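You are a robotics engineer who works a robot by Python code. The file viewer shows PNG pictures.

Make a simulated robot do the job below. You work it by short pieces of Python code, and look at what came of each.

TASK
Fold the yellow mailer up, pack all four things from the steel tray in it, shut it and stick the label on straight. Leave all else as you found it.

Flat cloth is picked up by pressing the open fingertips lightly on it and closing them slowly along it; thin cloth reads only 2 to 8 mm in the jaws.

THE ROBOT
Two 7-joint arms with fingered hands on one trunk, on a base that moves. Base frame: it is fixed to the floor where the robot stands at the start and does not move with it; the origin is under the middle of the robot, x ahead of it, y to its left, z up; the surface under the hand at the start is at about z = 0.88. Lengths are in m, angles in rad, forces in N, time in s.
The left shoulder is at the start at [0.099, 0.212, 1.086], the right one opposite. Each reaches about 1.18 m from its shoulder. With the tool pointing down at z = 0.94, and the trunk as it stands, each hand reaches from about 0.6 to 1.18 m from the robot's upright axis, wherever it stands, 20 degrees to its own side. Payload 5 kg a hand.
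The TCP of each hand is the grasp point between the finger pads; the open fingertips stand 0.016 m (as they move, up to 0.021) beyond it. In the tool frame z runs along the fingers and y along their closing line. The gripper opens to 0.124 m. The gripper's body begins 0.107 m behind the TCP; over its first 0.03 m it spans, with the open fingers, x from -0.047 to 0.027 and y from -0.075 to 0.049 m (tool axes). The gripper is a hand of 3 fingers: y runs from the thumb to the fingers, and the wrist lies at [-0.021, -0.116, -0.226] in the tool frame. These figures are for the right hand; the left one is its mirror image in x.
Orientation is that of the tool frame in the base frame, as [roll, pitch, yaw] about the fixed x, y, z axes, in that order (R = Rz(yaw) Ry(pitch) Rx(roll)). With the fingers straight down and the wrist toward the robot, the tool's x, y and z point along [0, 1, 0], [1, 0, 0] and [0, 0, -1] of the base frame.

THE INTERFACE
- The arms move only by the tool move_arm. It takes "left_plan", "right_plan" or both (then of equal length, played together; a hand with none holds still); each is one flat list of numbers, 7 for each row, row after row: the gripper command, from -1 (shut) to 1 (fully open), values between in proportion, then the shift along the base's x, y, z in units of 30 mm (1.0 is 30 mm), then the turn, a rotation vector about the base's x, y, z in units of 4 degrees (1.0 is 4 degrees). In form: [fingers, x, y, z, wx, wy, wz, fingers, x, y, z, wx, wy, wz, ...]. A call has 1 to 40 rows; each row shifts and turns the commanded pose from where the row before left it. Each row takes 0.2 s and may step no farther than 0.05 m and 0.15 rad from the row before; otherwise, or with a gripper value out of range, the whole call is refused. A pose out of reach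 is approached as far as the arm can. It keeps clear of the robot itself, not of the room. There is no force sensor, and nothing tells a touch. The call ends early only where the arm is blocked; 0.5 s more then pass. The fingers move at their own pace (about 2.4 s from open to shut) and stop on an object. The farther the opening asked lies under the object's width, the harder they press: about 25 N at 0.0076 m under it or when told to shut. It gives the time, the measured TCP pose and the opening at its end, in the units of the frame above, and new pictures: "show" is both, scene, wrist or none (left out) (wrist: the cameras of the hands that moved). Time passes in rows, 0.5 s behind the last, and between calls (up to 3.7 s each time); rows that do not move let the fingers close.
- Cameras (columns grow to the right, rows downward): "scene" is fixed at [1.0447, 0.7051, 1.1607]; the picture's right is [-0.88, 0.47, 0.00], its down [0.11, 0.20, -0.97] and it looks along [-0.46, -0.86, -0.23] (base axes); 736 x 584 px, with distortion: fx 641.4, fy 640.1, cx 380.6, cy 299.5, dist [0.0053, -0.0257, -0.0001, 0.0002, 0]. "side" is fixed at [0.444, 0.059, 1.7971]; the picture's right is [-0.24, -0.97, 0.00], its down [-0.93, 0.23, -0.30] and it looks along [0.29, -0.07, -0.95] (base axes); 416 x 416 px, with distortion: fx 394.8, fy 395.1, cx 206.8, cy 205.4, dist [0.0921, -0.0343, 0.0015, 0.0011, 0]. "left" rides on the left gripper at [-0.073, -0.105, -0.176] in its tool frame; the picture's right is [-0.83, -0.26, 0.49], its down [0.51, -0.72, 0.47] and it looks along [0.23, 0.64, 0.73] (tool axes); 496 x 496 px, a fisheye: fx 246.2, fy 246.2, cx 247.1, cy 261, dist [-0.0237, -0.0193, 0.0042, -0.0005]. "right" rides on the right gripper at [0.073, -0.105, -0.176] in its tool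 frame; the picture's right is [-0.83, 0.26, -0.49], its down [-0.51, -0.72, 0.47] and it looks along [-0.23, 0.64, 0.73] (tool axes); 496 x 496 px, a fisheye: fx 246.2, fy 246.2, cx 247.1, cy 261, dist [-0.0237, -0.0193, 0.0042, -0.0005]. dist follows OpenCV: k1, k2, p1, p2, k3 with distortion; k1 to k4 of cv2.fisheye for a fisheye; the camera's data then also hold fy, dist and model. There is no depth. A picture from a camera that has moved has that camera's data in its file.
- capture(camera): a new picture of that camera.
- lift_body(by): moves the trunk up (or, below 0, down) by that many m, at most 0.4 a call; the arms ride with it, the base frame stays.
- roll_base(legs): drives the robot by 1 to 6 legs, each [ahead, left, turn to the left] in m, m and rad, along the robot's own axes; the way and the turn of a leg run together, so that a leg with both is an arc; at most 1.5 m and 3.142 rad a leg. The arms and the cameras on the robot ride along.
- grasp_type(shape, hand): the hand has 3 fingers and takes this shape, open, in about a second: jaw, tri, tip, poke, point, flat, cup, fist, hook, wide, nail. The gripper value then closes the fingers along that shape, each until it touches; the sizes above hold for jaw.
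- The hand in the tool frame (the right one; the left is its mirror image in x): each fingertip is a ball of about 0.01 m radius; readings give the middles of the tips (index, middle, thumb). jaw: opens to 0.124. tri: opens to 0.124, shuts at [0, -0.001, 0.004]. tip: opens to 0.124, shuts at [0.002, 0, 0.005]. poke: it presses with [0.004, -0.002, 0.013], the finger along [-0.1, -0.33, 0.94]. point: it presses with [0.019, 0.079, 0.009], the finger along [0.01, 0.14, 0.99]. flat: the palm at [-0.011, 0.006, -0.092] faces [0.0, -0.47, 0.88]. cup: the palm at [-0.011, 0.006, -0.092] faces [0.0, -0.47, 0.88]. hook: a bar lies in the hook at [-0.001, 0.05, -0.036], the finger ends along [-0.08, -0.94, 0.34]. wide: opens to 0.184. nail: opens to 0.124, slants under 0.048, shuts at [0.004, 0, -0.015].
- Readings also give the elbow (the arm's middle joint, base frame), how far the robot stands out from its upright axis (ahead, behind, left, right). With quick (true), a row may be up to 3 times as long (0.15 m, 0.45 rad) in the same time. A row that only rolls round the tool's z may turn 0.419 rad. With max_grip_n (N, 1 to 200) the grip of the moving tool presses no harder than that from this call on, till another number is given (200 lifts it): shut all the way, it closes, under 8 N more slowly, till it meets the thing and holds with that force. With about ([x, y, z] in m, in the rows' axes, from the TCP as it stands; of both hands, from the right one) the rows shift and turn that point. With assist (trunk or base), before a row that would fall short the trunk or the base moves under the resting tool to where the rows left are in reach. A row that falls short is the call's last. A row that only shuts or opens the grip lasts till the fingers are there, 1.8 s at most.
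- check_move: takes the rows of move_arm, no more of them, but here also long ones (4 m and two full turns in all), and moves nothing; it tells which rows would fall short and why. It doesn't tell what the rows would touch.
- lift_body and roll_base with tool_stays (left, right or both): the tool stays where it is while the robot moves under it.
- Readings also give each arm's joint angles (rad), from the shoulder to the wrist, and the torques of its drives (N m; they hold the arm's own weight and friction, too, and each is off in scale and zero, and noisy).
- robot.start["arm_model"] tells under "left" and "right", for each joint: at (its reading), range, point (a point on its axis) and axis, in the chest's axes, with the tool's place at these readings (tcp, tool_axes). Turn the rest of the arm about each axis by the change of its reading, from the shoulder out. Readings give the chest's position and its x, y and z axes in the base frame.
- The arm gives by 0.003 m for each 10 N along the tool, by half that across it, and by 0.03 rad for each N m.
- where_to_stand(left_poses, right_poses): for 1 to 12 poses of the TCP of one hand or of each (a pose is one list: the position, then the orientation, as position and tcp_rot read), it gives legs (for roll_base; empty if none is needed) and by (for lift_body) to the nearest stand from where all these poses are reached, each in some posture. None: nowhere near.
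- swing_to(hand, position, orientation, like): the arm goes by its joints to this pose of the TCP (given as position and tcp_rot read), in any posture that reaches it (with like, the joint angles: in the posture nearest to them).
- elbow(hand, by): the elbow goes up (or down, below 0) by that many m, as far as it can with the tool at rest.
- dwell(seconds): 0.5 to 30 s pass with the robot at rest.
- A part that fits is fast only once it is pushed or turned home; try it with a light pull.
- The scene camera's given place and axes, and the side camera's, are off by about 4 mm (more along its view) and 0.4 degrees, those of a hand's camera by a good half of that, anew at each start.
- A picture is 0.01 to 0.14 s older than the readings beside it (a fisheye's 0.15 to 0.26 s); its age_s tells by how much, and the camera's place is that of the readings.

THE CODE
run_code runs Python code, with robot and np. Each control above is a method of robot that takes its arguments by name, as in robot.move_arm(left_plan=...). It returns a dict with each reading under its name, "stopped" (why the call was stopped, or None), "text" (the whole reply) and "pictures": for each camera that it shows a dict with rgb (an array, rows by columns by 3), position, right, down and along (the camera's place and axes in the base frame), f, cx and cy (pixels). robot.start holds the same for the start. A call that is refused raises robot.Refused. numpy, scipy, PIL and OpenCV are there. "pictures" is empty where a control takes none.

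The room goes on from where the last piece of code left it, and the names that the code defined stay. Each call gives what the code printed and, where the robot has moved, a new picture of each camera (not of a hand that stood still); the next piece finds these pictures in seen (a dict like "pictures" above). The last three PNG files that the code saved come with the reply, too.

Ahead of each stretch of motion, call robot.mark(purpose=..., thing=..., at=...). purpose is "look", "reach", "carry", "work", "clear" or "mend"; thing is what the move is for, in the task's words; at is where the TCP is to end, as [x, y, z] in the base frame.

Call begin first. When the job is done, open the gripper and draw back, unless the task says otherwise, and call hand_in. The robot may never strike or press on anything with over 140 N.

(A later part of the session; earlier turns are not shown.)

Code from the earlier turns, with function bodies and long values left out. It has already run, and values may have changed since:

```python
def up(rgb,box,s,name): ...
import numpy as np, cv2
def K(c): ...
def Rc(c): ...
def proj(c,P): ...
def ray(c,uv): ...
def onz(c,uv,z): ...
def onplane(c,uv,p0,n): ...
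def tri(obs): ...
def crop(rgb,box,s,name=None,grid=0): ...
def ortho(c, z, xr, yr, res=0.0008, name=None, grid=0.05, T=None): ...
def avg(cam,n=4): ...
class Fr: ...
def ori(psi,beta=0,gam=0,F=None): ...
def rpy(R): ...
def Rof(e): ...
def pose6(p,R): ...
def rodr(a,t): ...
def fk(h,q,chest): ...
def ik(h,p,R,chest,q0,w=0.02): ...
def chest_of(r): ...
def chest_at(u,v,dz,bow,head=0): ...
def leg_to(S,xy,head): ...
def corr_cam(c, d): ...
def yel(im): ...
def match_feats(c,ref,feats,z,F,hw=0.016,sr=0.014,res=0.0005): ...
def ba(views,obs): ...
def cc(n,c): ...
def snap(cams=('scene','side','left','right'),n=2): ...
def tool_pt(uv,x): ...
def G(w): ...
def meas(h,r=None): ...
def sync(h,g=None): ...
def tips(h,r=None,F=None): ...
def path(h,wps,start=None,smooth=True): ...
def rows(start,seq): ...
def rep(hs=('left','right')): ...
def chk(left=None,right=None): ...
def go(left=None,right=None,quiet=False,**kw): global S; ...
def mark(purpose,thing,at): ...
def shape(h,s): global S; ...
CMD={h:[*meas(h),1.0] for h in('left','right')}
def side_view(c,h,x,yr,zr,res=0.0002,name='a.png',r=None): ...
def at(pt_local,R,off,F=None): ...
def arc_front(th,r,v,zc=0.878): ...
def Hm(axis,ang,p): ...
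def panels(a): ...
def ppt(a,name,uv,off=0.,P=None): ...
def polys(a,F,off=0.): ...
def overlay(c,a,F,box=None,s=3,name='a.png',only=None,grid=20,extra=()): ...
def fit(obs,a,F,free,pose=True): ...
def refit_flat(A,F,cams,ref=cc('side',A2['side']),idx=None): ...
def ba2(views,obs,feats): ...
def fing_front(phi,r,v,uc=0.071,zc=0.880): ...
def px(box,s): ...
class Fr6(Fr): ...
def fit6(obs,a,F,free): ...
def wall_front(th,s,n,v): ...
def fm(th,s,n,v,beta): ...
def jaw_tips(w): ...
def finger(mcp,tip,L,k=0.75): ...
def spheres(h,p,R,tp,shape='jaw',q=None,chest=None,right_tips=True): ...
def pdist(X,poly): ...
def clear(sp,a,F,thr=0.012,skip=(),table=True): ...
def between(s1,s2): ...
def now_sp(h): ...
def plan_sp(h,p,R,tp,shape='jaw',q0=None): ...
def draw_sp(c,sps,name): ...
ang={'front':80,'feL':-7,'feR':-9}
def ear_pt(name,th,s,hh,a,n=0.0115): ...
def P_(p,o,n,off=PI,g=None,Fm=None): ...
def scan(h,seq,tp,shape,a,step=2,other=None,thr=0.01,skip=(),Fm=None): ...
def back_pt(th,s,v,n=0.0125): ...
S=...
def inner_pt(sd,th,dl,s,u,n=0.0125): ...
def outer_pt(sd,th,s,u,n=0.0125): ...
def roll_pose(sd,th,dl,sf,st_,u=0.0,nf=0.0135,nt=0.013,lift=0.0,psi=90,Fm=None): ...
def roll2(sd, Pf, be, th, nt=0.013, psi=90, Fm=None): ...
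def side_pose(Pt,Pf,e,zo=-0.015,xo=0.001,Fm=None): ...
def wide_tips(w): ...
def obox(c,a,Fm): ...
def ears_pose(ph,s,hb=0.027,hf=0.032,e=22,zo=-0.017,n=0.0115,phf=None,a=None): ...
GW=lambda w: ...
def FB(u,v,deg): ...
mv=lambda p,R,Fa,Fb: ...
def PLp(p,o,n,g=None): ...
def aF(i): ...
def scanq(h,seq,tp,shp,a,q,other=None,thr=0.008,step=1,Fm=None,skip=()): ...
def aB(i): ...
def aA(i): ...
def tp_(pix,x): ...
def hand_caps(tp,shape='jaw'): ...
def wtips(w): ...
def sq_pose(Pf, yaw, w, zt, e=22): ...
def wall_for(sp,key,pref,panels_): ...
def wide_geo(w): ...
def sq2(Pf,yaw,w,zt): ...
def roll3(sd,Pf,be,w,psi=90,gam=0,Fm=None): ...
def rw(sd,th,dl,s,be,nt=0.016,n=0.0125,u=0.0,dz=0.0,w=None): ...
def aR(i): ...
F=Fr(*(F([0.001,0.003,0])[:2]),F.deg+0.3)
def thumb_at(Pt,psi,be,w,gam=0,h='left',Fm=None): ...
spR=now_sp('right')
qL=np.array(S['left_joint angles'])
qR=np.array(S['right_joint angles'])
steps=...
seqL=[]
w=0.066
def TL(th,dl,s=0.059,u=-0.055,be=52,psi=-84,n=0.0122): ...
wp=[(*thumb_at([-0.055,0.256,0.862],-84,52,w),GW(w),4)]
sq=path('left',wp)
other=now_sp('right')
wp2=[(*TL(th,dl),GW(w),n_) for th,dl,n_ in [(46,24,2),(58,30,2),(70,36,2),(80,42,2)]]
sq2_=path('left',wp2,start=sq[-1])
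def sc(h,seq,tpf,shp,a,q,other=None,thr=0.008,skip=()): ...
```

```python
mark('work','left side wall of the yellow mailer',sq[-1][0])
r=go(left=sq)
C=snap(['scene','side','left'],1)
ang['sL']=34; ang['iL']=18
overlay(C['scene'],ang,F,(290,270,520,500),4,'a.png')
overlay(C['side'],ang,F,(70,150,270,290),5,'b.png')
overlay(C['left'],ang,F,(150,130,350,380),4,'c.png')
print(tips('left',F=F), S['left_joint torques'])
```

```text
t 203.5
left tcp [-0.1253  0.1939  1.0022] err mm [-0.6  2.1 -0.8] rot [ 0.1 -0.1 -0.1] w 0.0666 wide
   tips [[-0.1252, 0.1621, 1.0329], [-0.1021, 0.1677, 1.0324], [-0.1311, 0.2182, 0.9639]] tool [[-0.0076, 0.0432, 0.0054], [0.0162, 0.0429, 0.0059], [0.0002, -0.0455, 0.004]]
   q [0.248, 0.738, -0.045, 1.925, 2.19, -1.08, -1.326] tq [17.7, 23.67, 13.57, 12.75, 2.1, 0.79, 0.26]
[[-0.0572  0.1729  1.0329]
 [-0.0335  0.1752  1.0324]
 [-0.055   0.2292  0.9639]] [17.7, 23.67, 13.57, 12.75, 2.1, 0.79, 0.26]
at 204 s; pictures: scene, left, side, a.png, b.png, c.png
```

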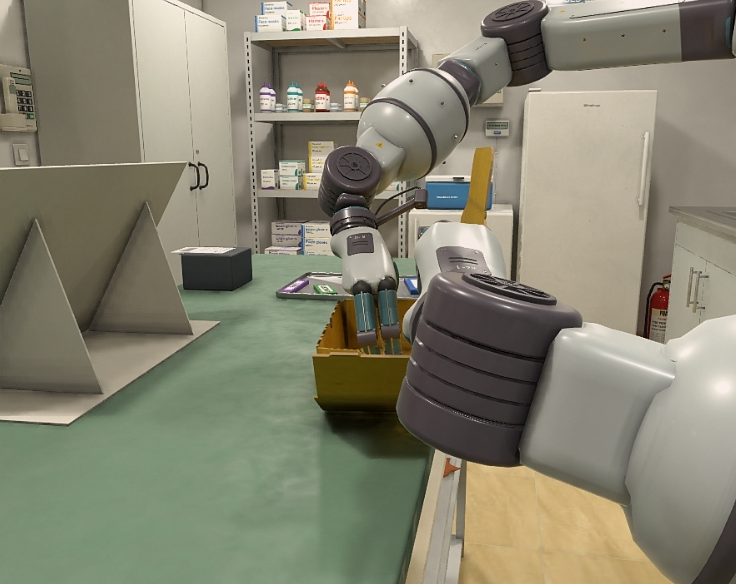

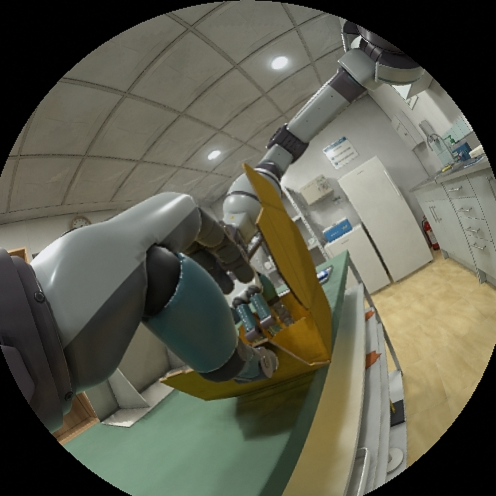

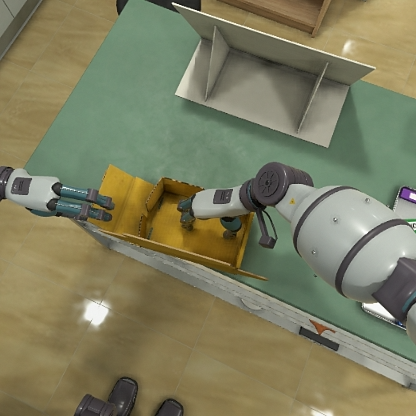

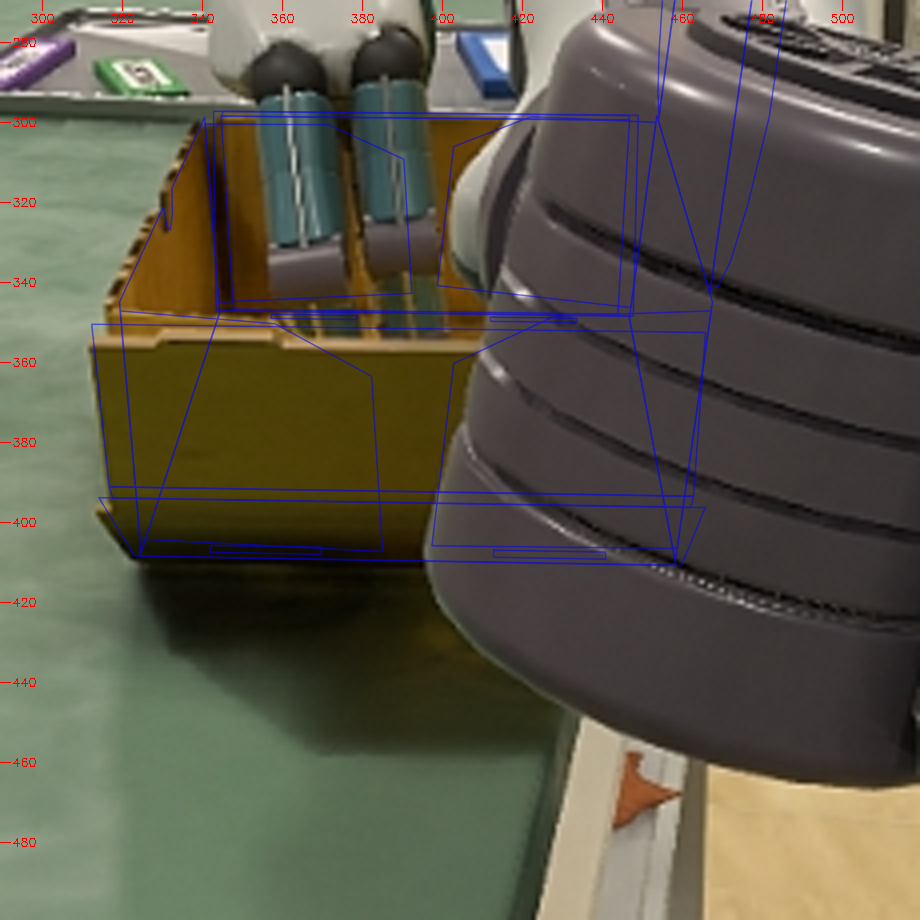

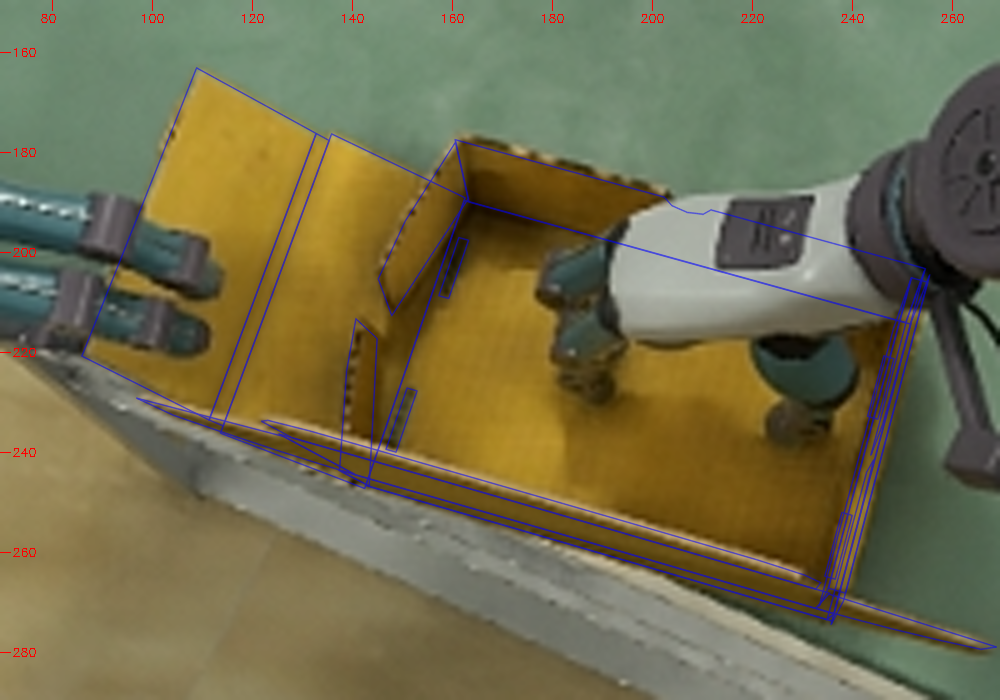

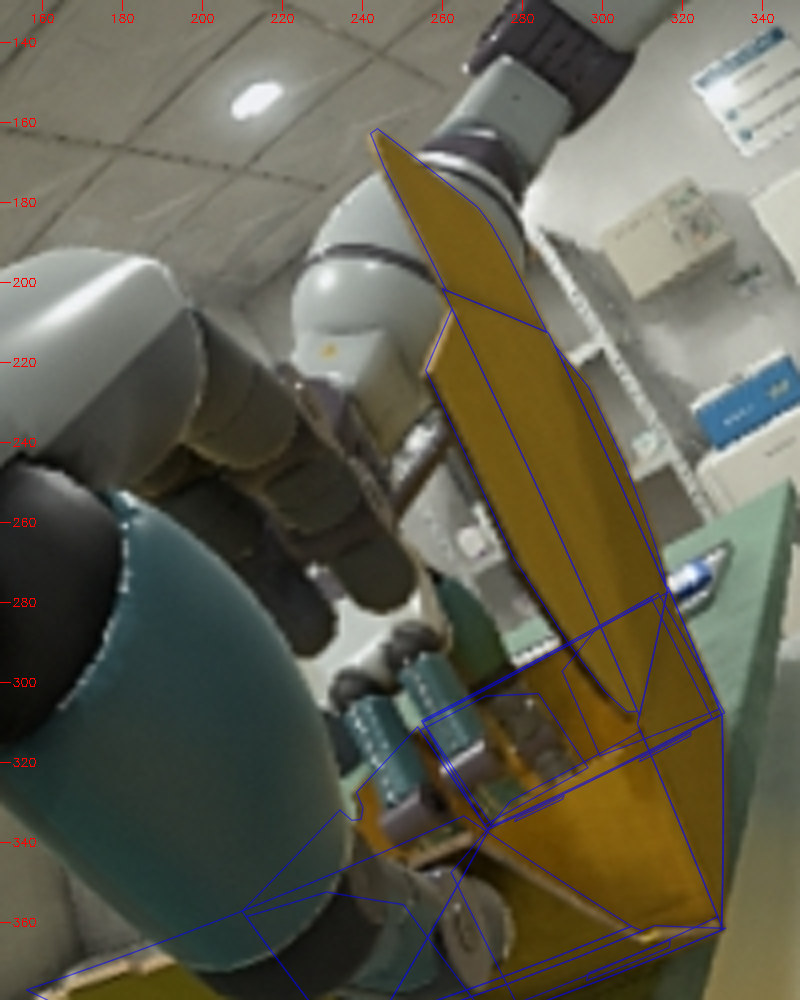

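```python
sq=path('left',[(*TL(th,dl),GW(w),n_) for th,dl,n_ in [(46,24,3),(58,30,3)]])
mark('work','left side wall of the yellow mailer',sq[-1][0])
r=go(left=sq)
C=snap(['scene','side','left'],1)
ang['sL']=58; ang['iL']=30; ang['front']=84
overlay(C['scene'],ang,F,(290,270,520,500),4,'a.png')
overlay(C['side'],ang,F,(70,150,270,290),5,'b.png')
overlay(C['left'],ang,F,(190,200,390,450),4,'c.png')
print(tips('left',F=F), S['left_joint torques'])
```

```text
t 205.2
left tcp [-0.1172  0.136   1.0472] err mm [-0.7  0.9  1. ] rot [ 0.1 -0.1 -0.1] w 0.0652 wide
   tips [[-0.1171, 0.1042, 1.0779], [-0.094, 0.1098, 1.0774], [-0.1224, 0.1587, 1.0107]] tool [[-0.0076, 0.0432, 0.0054], [0.0162, 0.0429, 0.0059], [0.0004, -0.0431, 0.0042]]
   q [0.34, 0.735, -0.134, 2.021, 2.108, -0.969, -1.182] tq [19.39, 22.2, 12.25, 13.04, 1.7, 1.17, 0.3]
[[-0.0574  0.1145  1.0779]
 [-0.0337  0.1167  1.0774]
 [-0.0549  0.1691  1.0107]] [19.39, 22.2, 12.25, 13.04, 1.7, 1.17, 0.3]
at 205 s; pictures: scene, left, side, a.png, b.png, c.png
```

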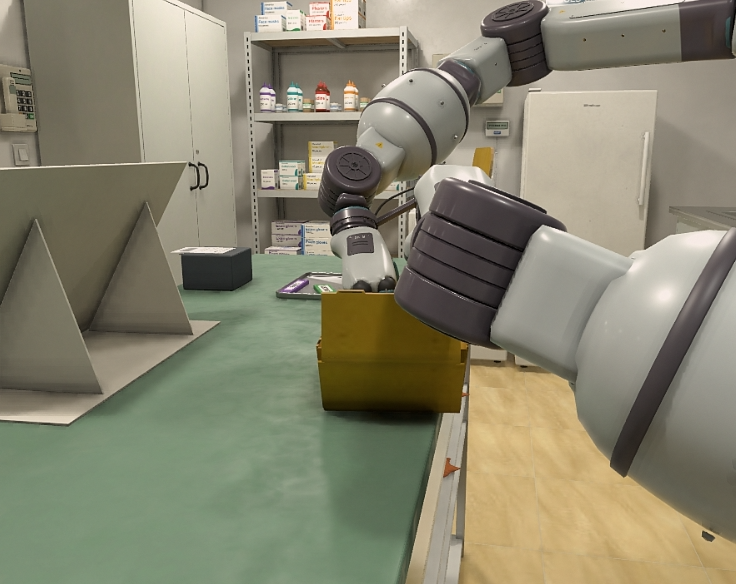

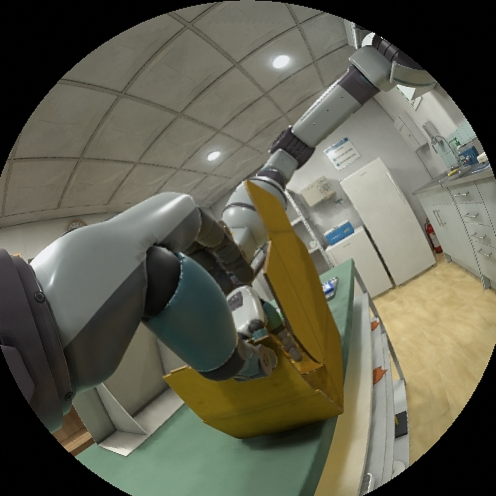

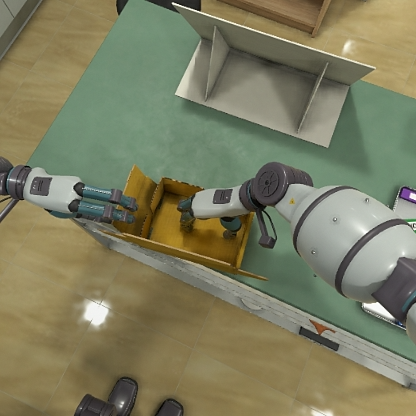

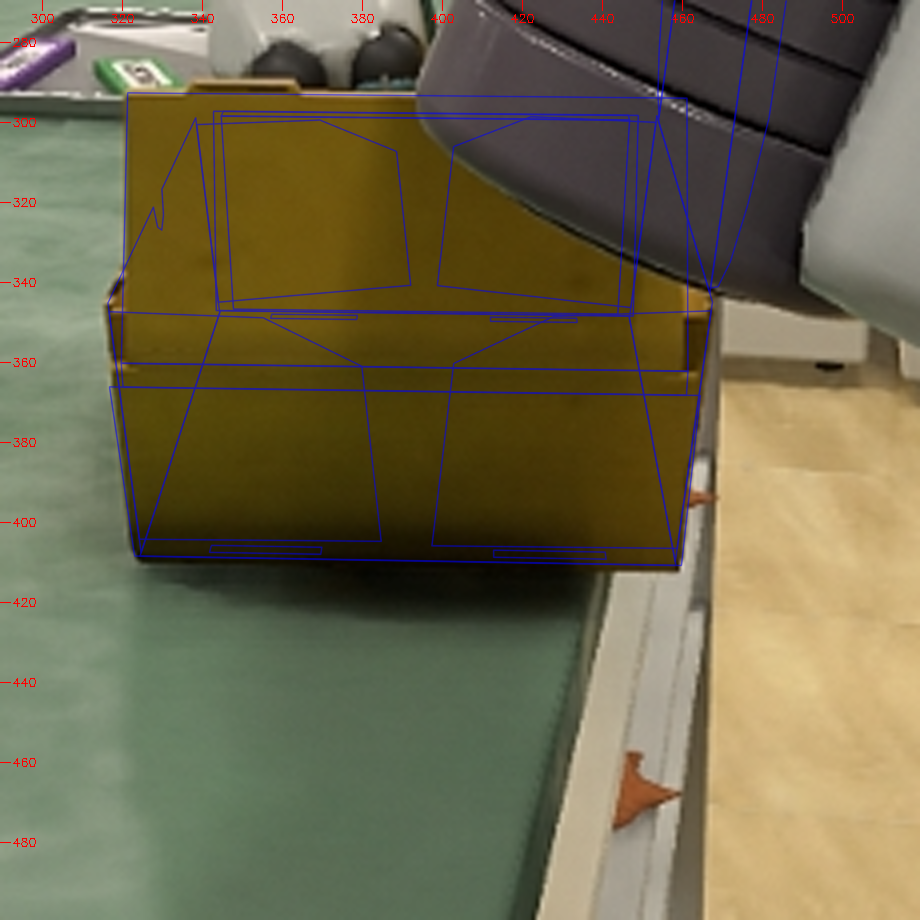

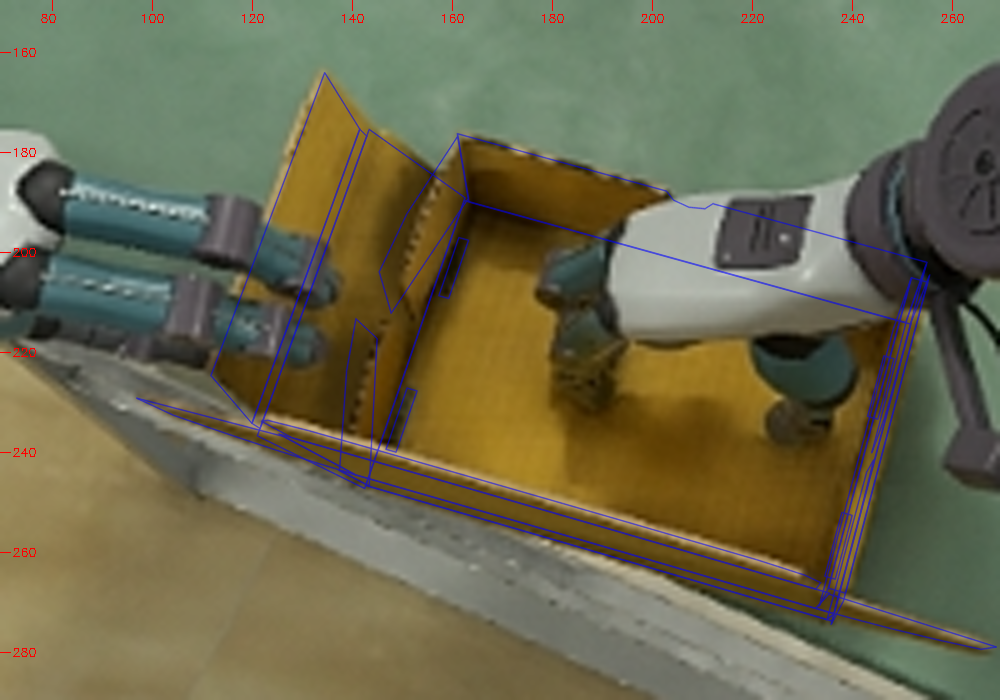

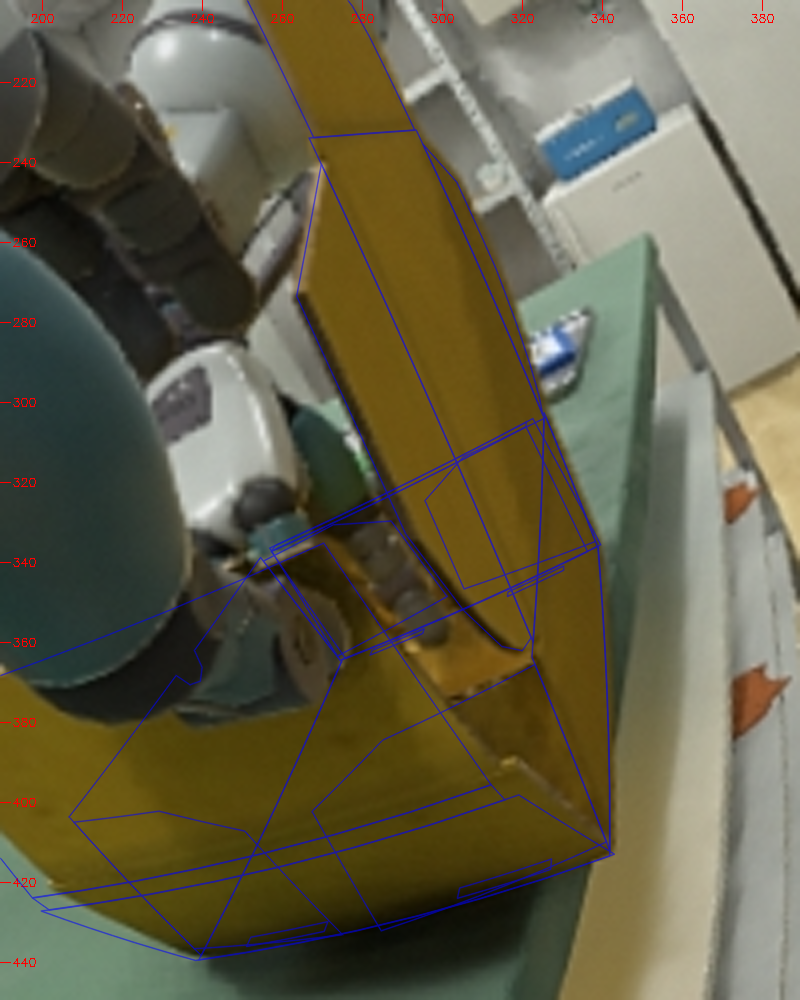

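```python
w=0.066; ang['feL']=86; ang['beL']=86
def RL(Pf,be,w_):
    p,R,_=roll3('L',np.array(Pf,float),be,w_); return p,R,GW(w_)
wpL=[(*TL(70,36),GW(w),2),(*TL(83,43),GW(w),3),(*TL(83,43),GW(w),1),(*TL(66,35),GW(w),2),(*TL(48,27),GW(w),3),
     (*RL([-0.035,0.205,1.045],51,w),3),(*RL([-0.012,0.228,1.012],50,w),3),(*RL([0,0.218,0.990],50,w),3)]
sqL=path('left',wpL)
pR,RR,gR=CMD['right']
pn=F(np.array([0.007,-0.030,0.8935])); Rn=ori(90,1,11,F=F)
up=np.array([0,0,1.])
wpR=[(pR,RR,gR,11),(pR+0.013*up,RR,gR,1),((pR+pn)/2+0.014*up,Rn,G(0.02),2),(pn+0.013*up,Rn,G(0.02),3),(pn,Rn,G(0.02),3)]
sqR=path('right',wpR); print(len(sqL),len(sqR))
qL=np.array(S['left_joint angles']); other=now_sp('right')
def A(i):
    th=np.interp(i,[0,1,4,5,7,10],[64,70,83,83,66,48]); return {**ang,'sL':th,'iL':np.interp(th,[48,83],[27,43])}
q=sc('left',sqL,lambda g:wtips((g+1)*0.092),'jaw',A,qL,other,thr=0.010)
print(chk(left=sqL,right=sqR)['text'])
print([round((s[2]+1)*0.062,3) for s in sqR])
```

```text
20 20
0 {'th3/iL': 5} 
1 {'th3/iL': 1} 
2 {'th3/iL': -3} 
3 {'th3/iL': -6} 
4 {'th3/iL': 0} 
5 {'th3/iL': 0} 
6 {'th3/iL': -5} 
7 {'th3/iL': 0} 
8 {'th3/iL': 0} 
9 {'th3/iL': -1} 
10 {'th3/iL': 0} 
end q [ 0.41  0.73 -0.11  1.65  2.23 -1.31 -1.43]
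check: every row is in reach
left fingertips at the last pose, as now bent (base frame): [[0.765, 0.221, 0.989], [0.785, 0.208, 0.989], [0.8, 0.265, 0.924]]
right fingertips at the last pose, as now bent (base frame): [[0.67, 0.038, 0.891], [0.691, 0.027, 0.886], [0.632, -0.044, 0.89]]
every row is in reach
left fingertips at the last pose, as now bent (base frame): [[0.765, 0.221, 0.989], [0.785, 0.208, 0.989], [0.8, 0.265, 0.924]]
right fingertips at the last pose, as now bent (base frame): [[0.67, 0.038, 0.891], [0.691, 0.027, 0.886], [0.632, -0.044, 0.89]]
[0.07, 0.07, 0.07, 0.07, 0.07, 0.07, 0.07, 0.07, 0.07, 0.07, 0.07, 0.07, 0.045, 0.02, 0.02, 0.02, 0.02, 0.02, 0.02, 0.02]
at 205 s; pictures: scene, side
```

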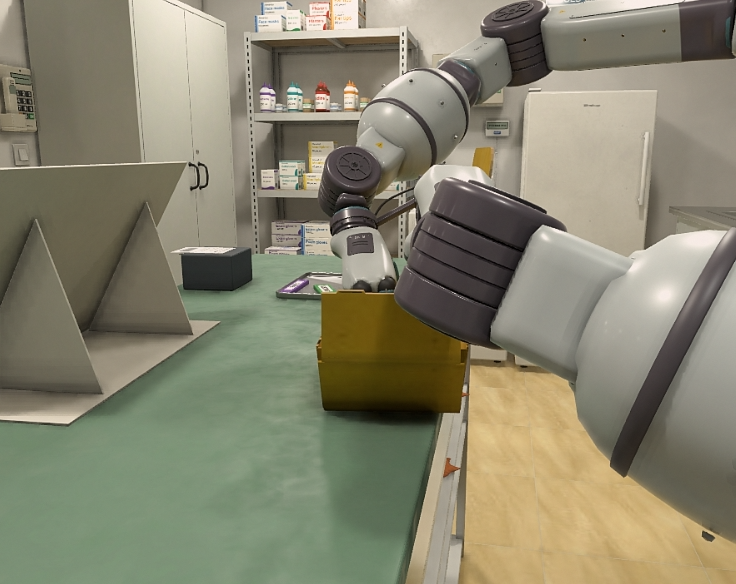

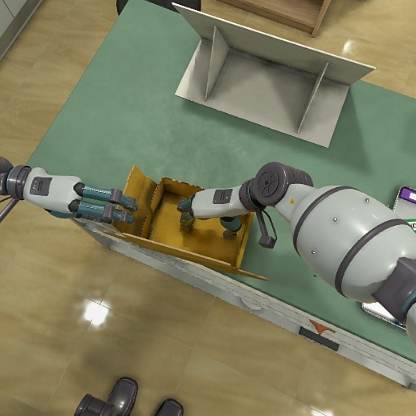

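```python
mark('work','left side wall of the yellow mailer',sqL[-1][0])
r=go(left=sqL,right=sqR)
C=snap(['scene','side','left','right'],1)
ang['sL']=47; ang['iL']=27; ang['feL']=84; ang['beL']=84
overlay(C['right'],ang,F,None,3,'a.png')
overlay(C['side'],ang,F,(70,150,270,290),5,'b.png')
overlay(C['left'],ang,F,None,4,'c.png')
print(tips('left',F=F), tips('right',F=F))
```

```text
t 209.7
left tcp [-0.0827  0.2454  0.9603] err mm [ 0.3 -0.1  0.3] rot [-0.  -0.1  0.1] w 0.0658 wide
   tips [[-0.0856, 0.2127, 0.9899], [-0.0621, 0.216, 0.9894], [-0.0859, 0.2705, 0.9238]] tool [[-0.0076, 0.0432, 0.0054], [0.0162, 0.0429, 0.0059], [0.0003, -0.0443, 0.004]]
   q [0.407, 0.74, -0.122, 1.653, 2.238, -1.302, -1.44] tq [21.33, 27.1, 14.32, 12.2, 1.79, 0.63, 0.29]
right tcp [-0.0329 -0.029   0.8993] err mm [-0.1  0.5  5.8] rot [ 0.3 -0.3  0.2] w 0.0232 jaw
   tips [[-0.0445, -0.0113, 0.8971], [-0.022, -0.0082, 0.894], [-0.03, -0.0495, 0.8962]] tool [[0.0083, 0.0192, 0.0042], [-0.0146, 0.0189, 0.0031], [-0.0004, -0.0207, 0.0026]]
   q [1.895, 0.557, -2.15, 1.574, -0.679, 0.768, 1.939] tq [40.62, 0.82, 12.52, -0.26, -0.73, -1.32, -0.4]
[[-0.0108  0.2174  0.9899]
 [ 0.013   0.2172  0.9894]
 [-0.0029  0.2746  0.9238]] [[-0.0021 -0.0102  0.8971]
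 [ 0.0207 -0.0104  0.894 ]
 [ 0.0069 -0.0501  0.8962]]
at 210 s; pictures: scene, right, left, side, a.png, b.png, c.png
```

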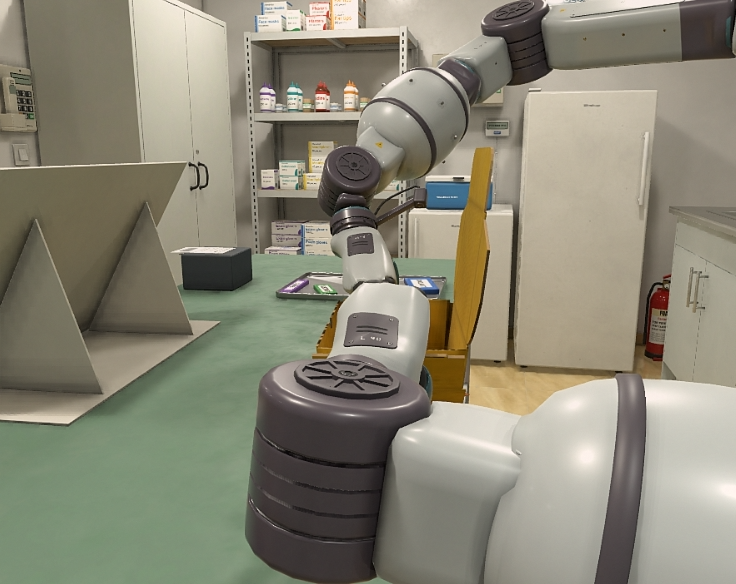

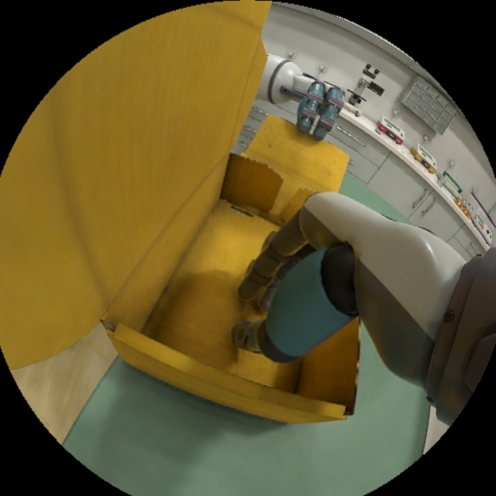

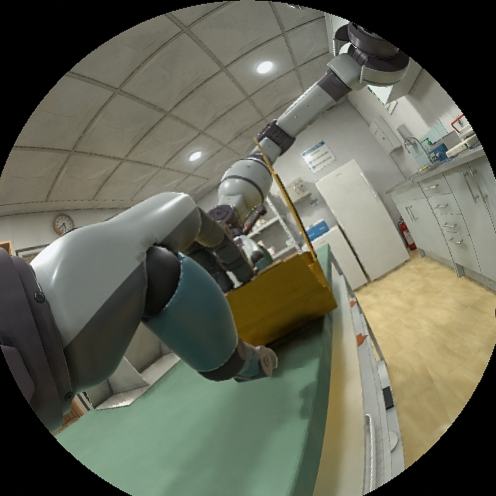

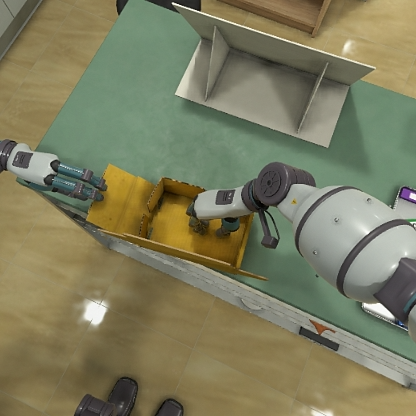

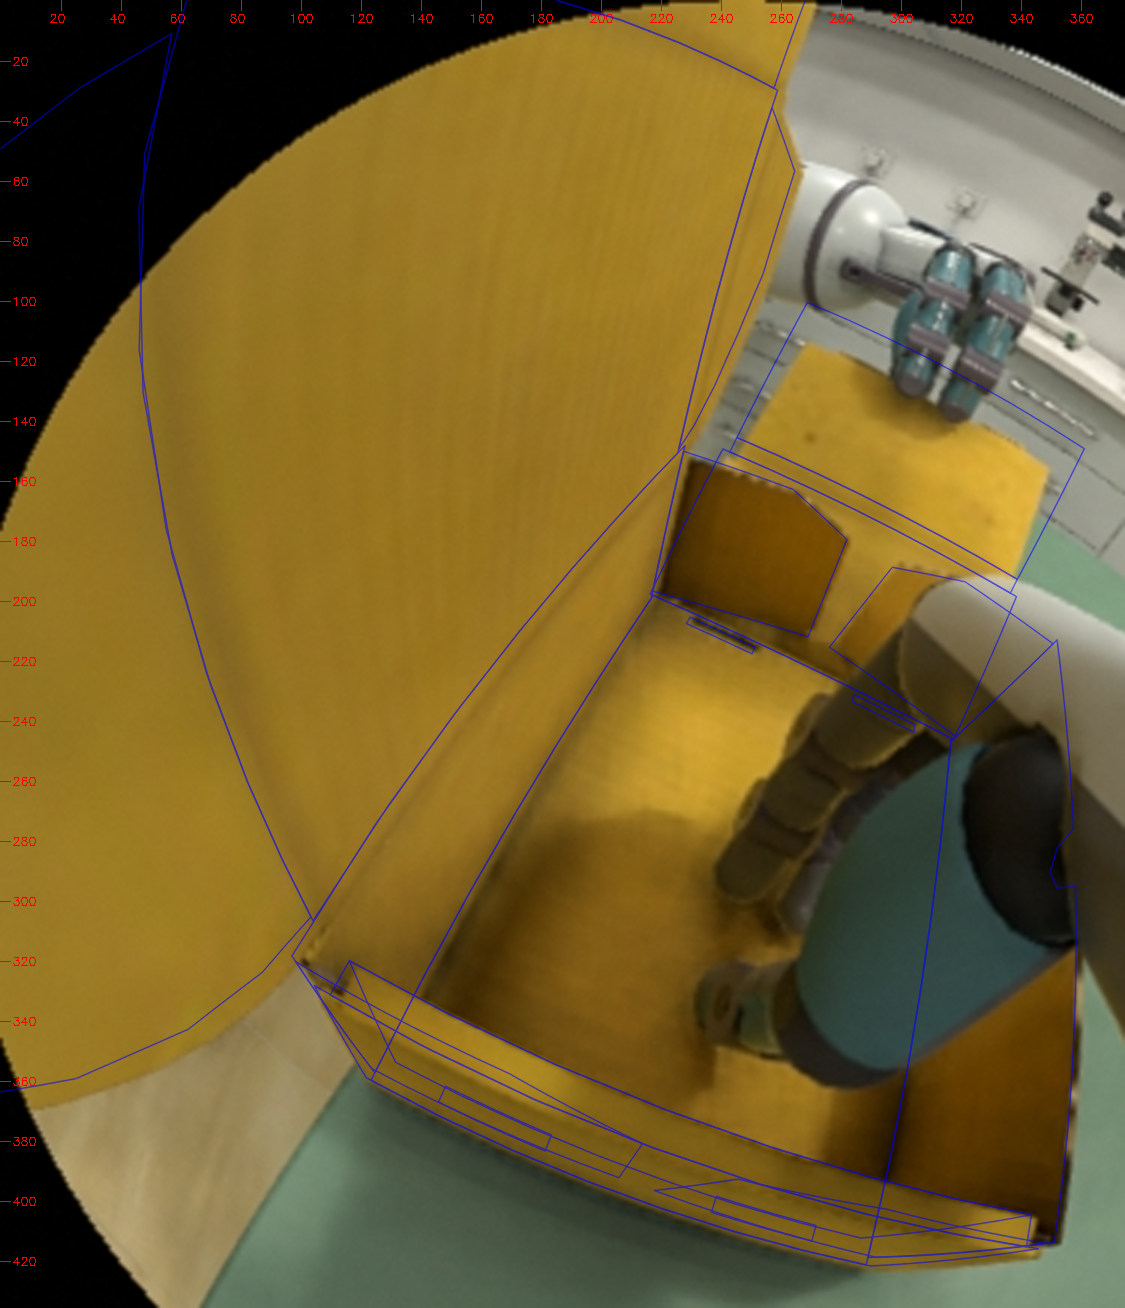

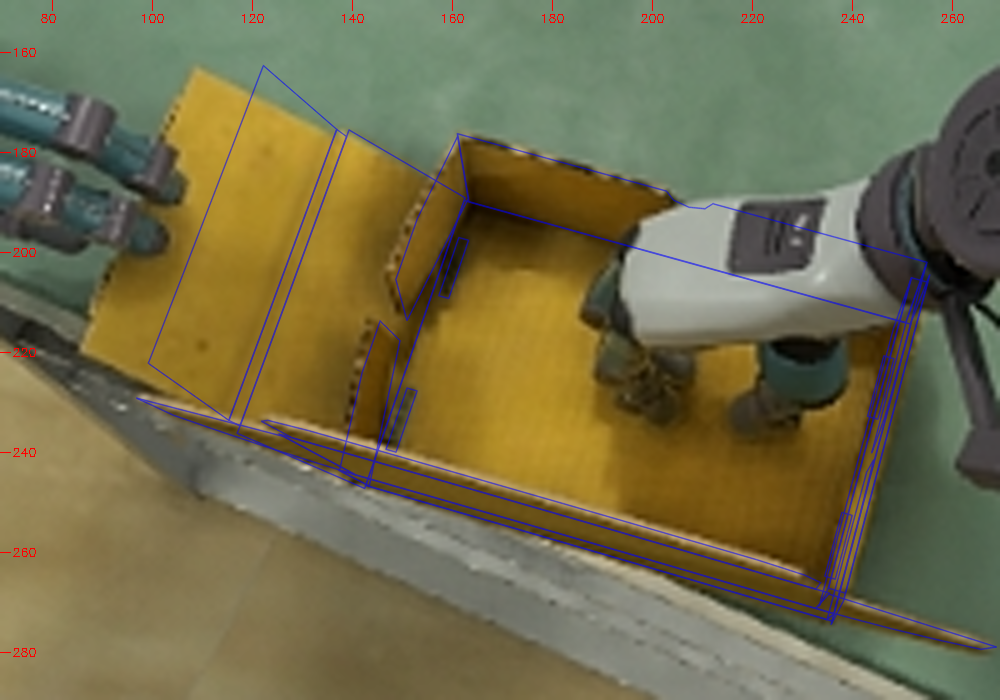

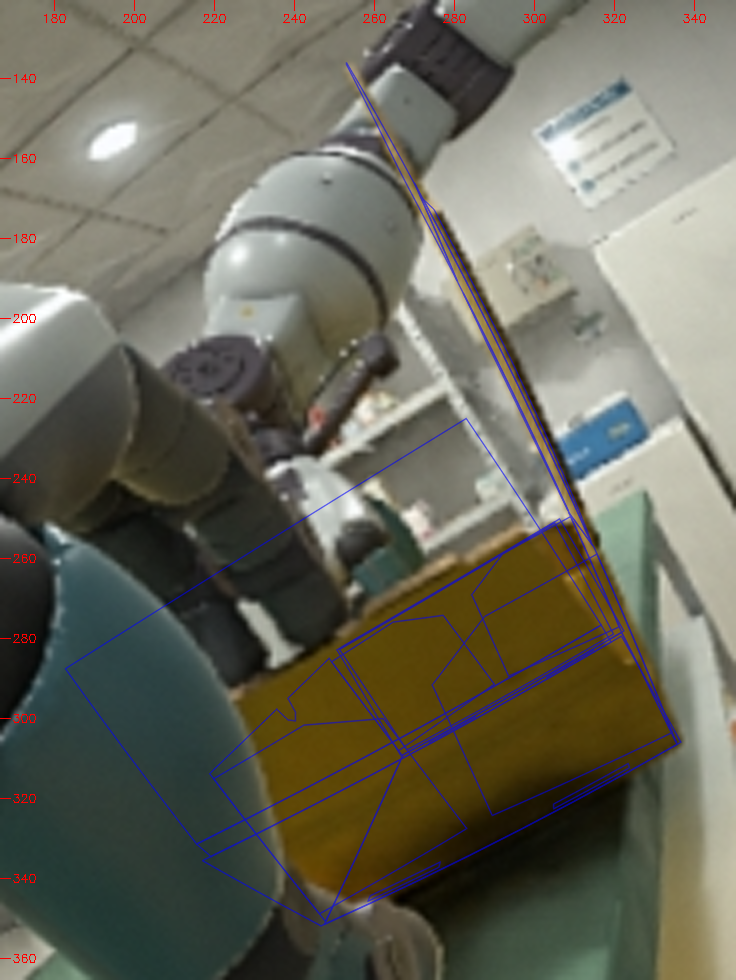

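```python
def px_(box,s): return lambda x,y:(box[0]+x/s,box[1]+y/s)
a=px_((70,150),5); 
obs=[(C['side'],'iL',(0.0705,0.267),a(197,68)),(C['side'],'iL',(-0.0705,0.267),a(82,352)),
     (C['right'],'iL',(-0.0705,0.267),(268.5,114.5)),(C['right'],'iL',(0.0705,0.267),(348.5,155))]
from scipy.optimize import least_squares
def res(x):
    aa={**ang,'sL':x[0],'iL':x[1]}; return np.concatenate([np.array(proj(c,F(ppt(aa,pn_,uv)))).ravel()-np.array(p) for c,pn_,uv,p in obs])
o=least_squares(res,[40,15]); print(o.x,o.fun.round(1))
ang['sL'],ang['iL']=o.x
print(ppt(ang,'iL',(0,0.267)))
overlay(C['right'],ang,F,(200,70,380,260),5,'a.png')
overlay(C['left'],ang,F,(170,200,350,370),5,'c.png')
```

```text
[30.6643 22.9115] [-0.3 -0.9 -0.7  1.  -3.  -1.7  0.4  1. ]
[0.     0.2256 0.9816]
at 210 s; pictures: a.png, c.png
```

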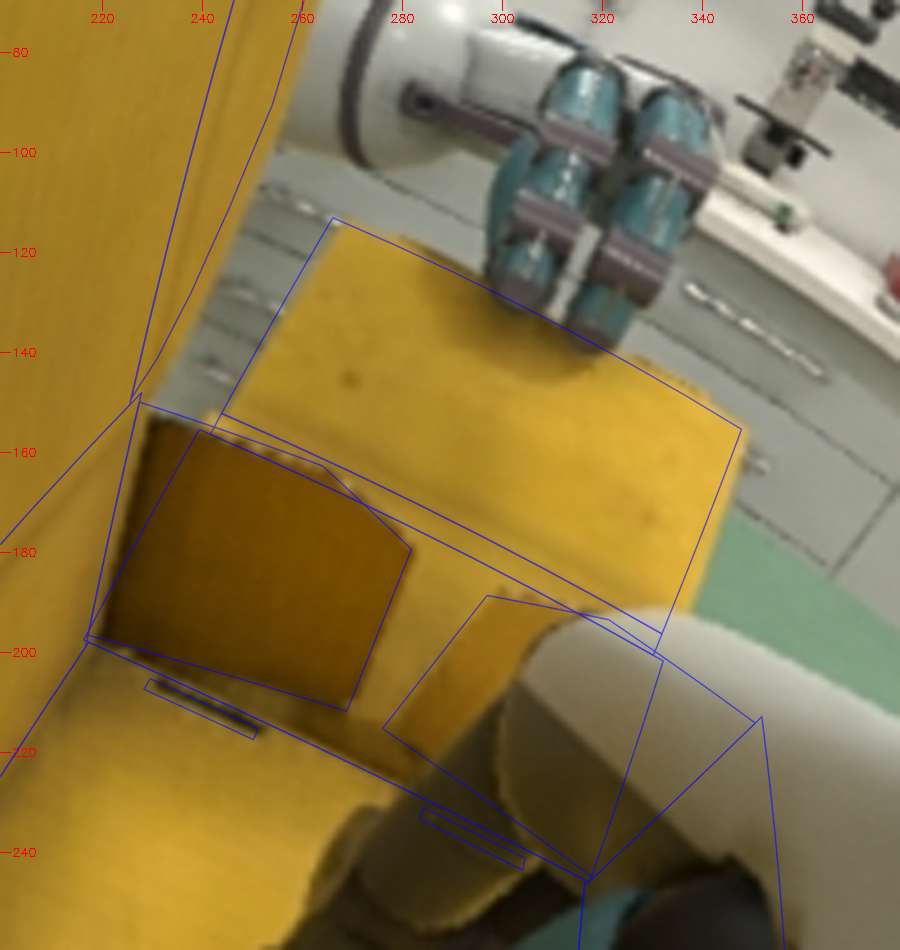

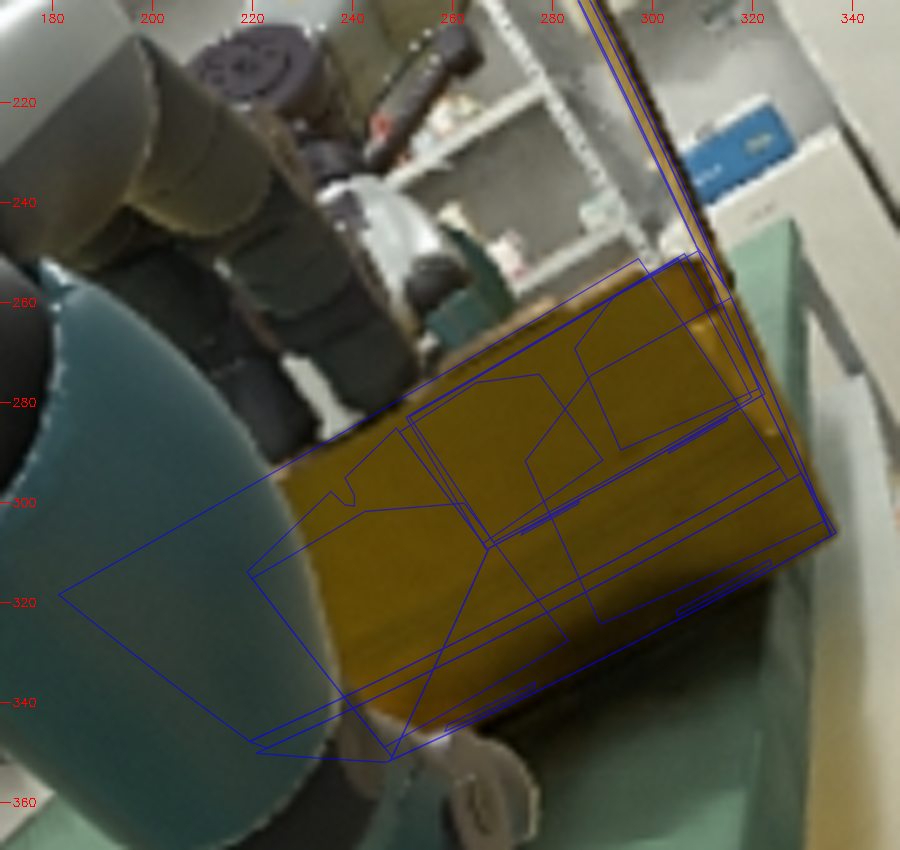

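```python
wpL=[(*RL([0,0.214,1.017],50,w),2),(*RL([0,0.243,1.019],50,w),2),(*RL([0,0.258,0.998],50,w),2),(*RL([0,0.255,0.976],50,w),2)]
sqL=path('left',wpL)
q=sc('left',sqL,lambda g:wtips((g+1)*0.092),'jaw',{**ang,'sL':37,'iL':22},np.array(S['left_joint angles']),None,thr=0.010)
mark('mend','left side wall of the yellow mailer',sqL[-1][0])
r=go(left=sqL)
C=snap(['side','left','right'],1)
ang['sL']=37; ang['iL']=22
overlay(C['right'],ang,F,(200,70,380,260),5,'a.png')
overlay(C['side'],ang,F,(70,150,270,290),5,'b.png')
overlay(C['left'],ang,F,(170,200,350,370),5,'c.png')
print(tips('left',F=F))
```

```text
0 {'mid3/iL': -2, 'idx3/iL': -2} 
end q [ 0.39  0.76 -0.09  1.59  2.27 -1.36 -1.49]
t 211.7
left tcp [-0.0889  0.2826  0.9464] err mm [-0.6  0.5  0.4] rot [-0.1 -0.2  0. ] w 0.0658 wide
   tips [[-0.0919, 0.25, 0.9761], [-0.0683, 0.2532, 0.9756], [-0.0921, 0.3078, 0.9098]] tool [[-0.0076, 0.0432, 0.0054], [0.0162, 0.0429, 0.0059], [0.0003, -0.0443, 0.004]]
   q [0.387, 0.752, -0.087, 1.59, 2.264, -1.368, -1.489] tq [21.69, 28.43, 13.03, 12.29, 1.79, 0.44, 0.5]
[[-0.0117  0.2552  0.9761]
 [ 0.0121  0.255   0.9756]
 [-0.0036  0.3124  0.9098]]
at 212 s; pictures: scene, left, side, a.png, b.png, c.png
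```

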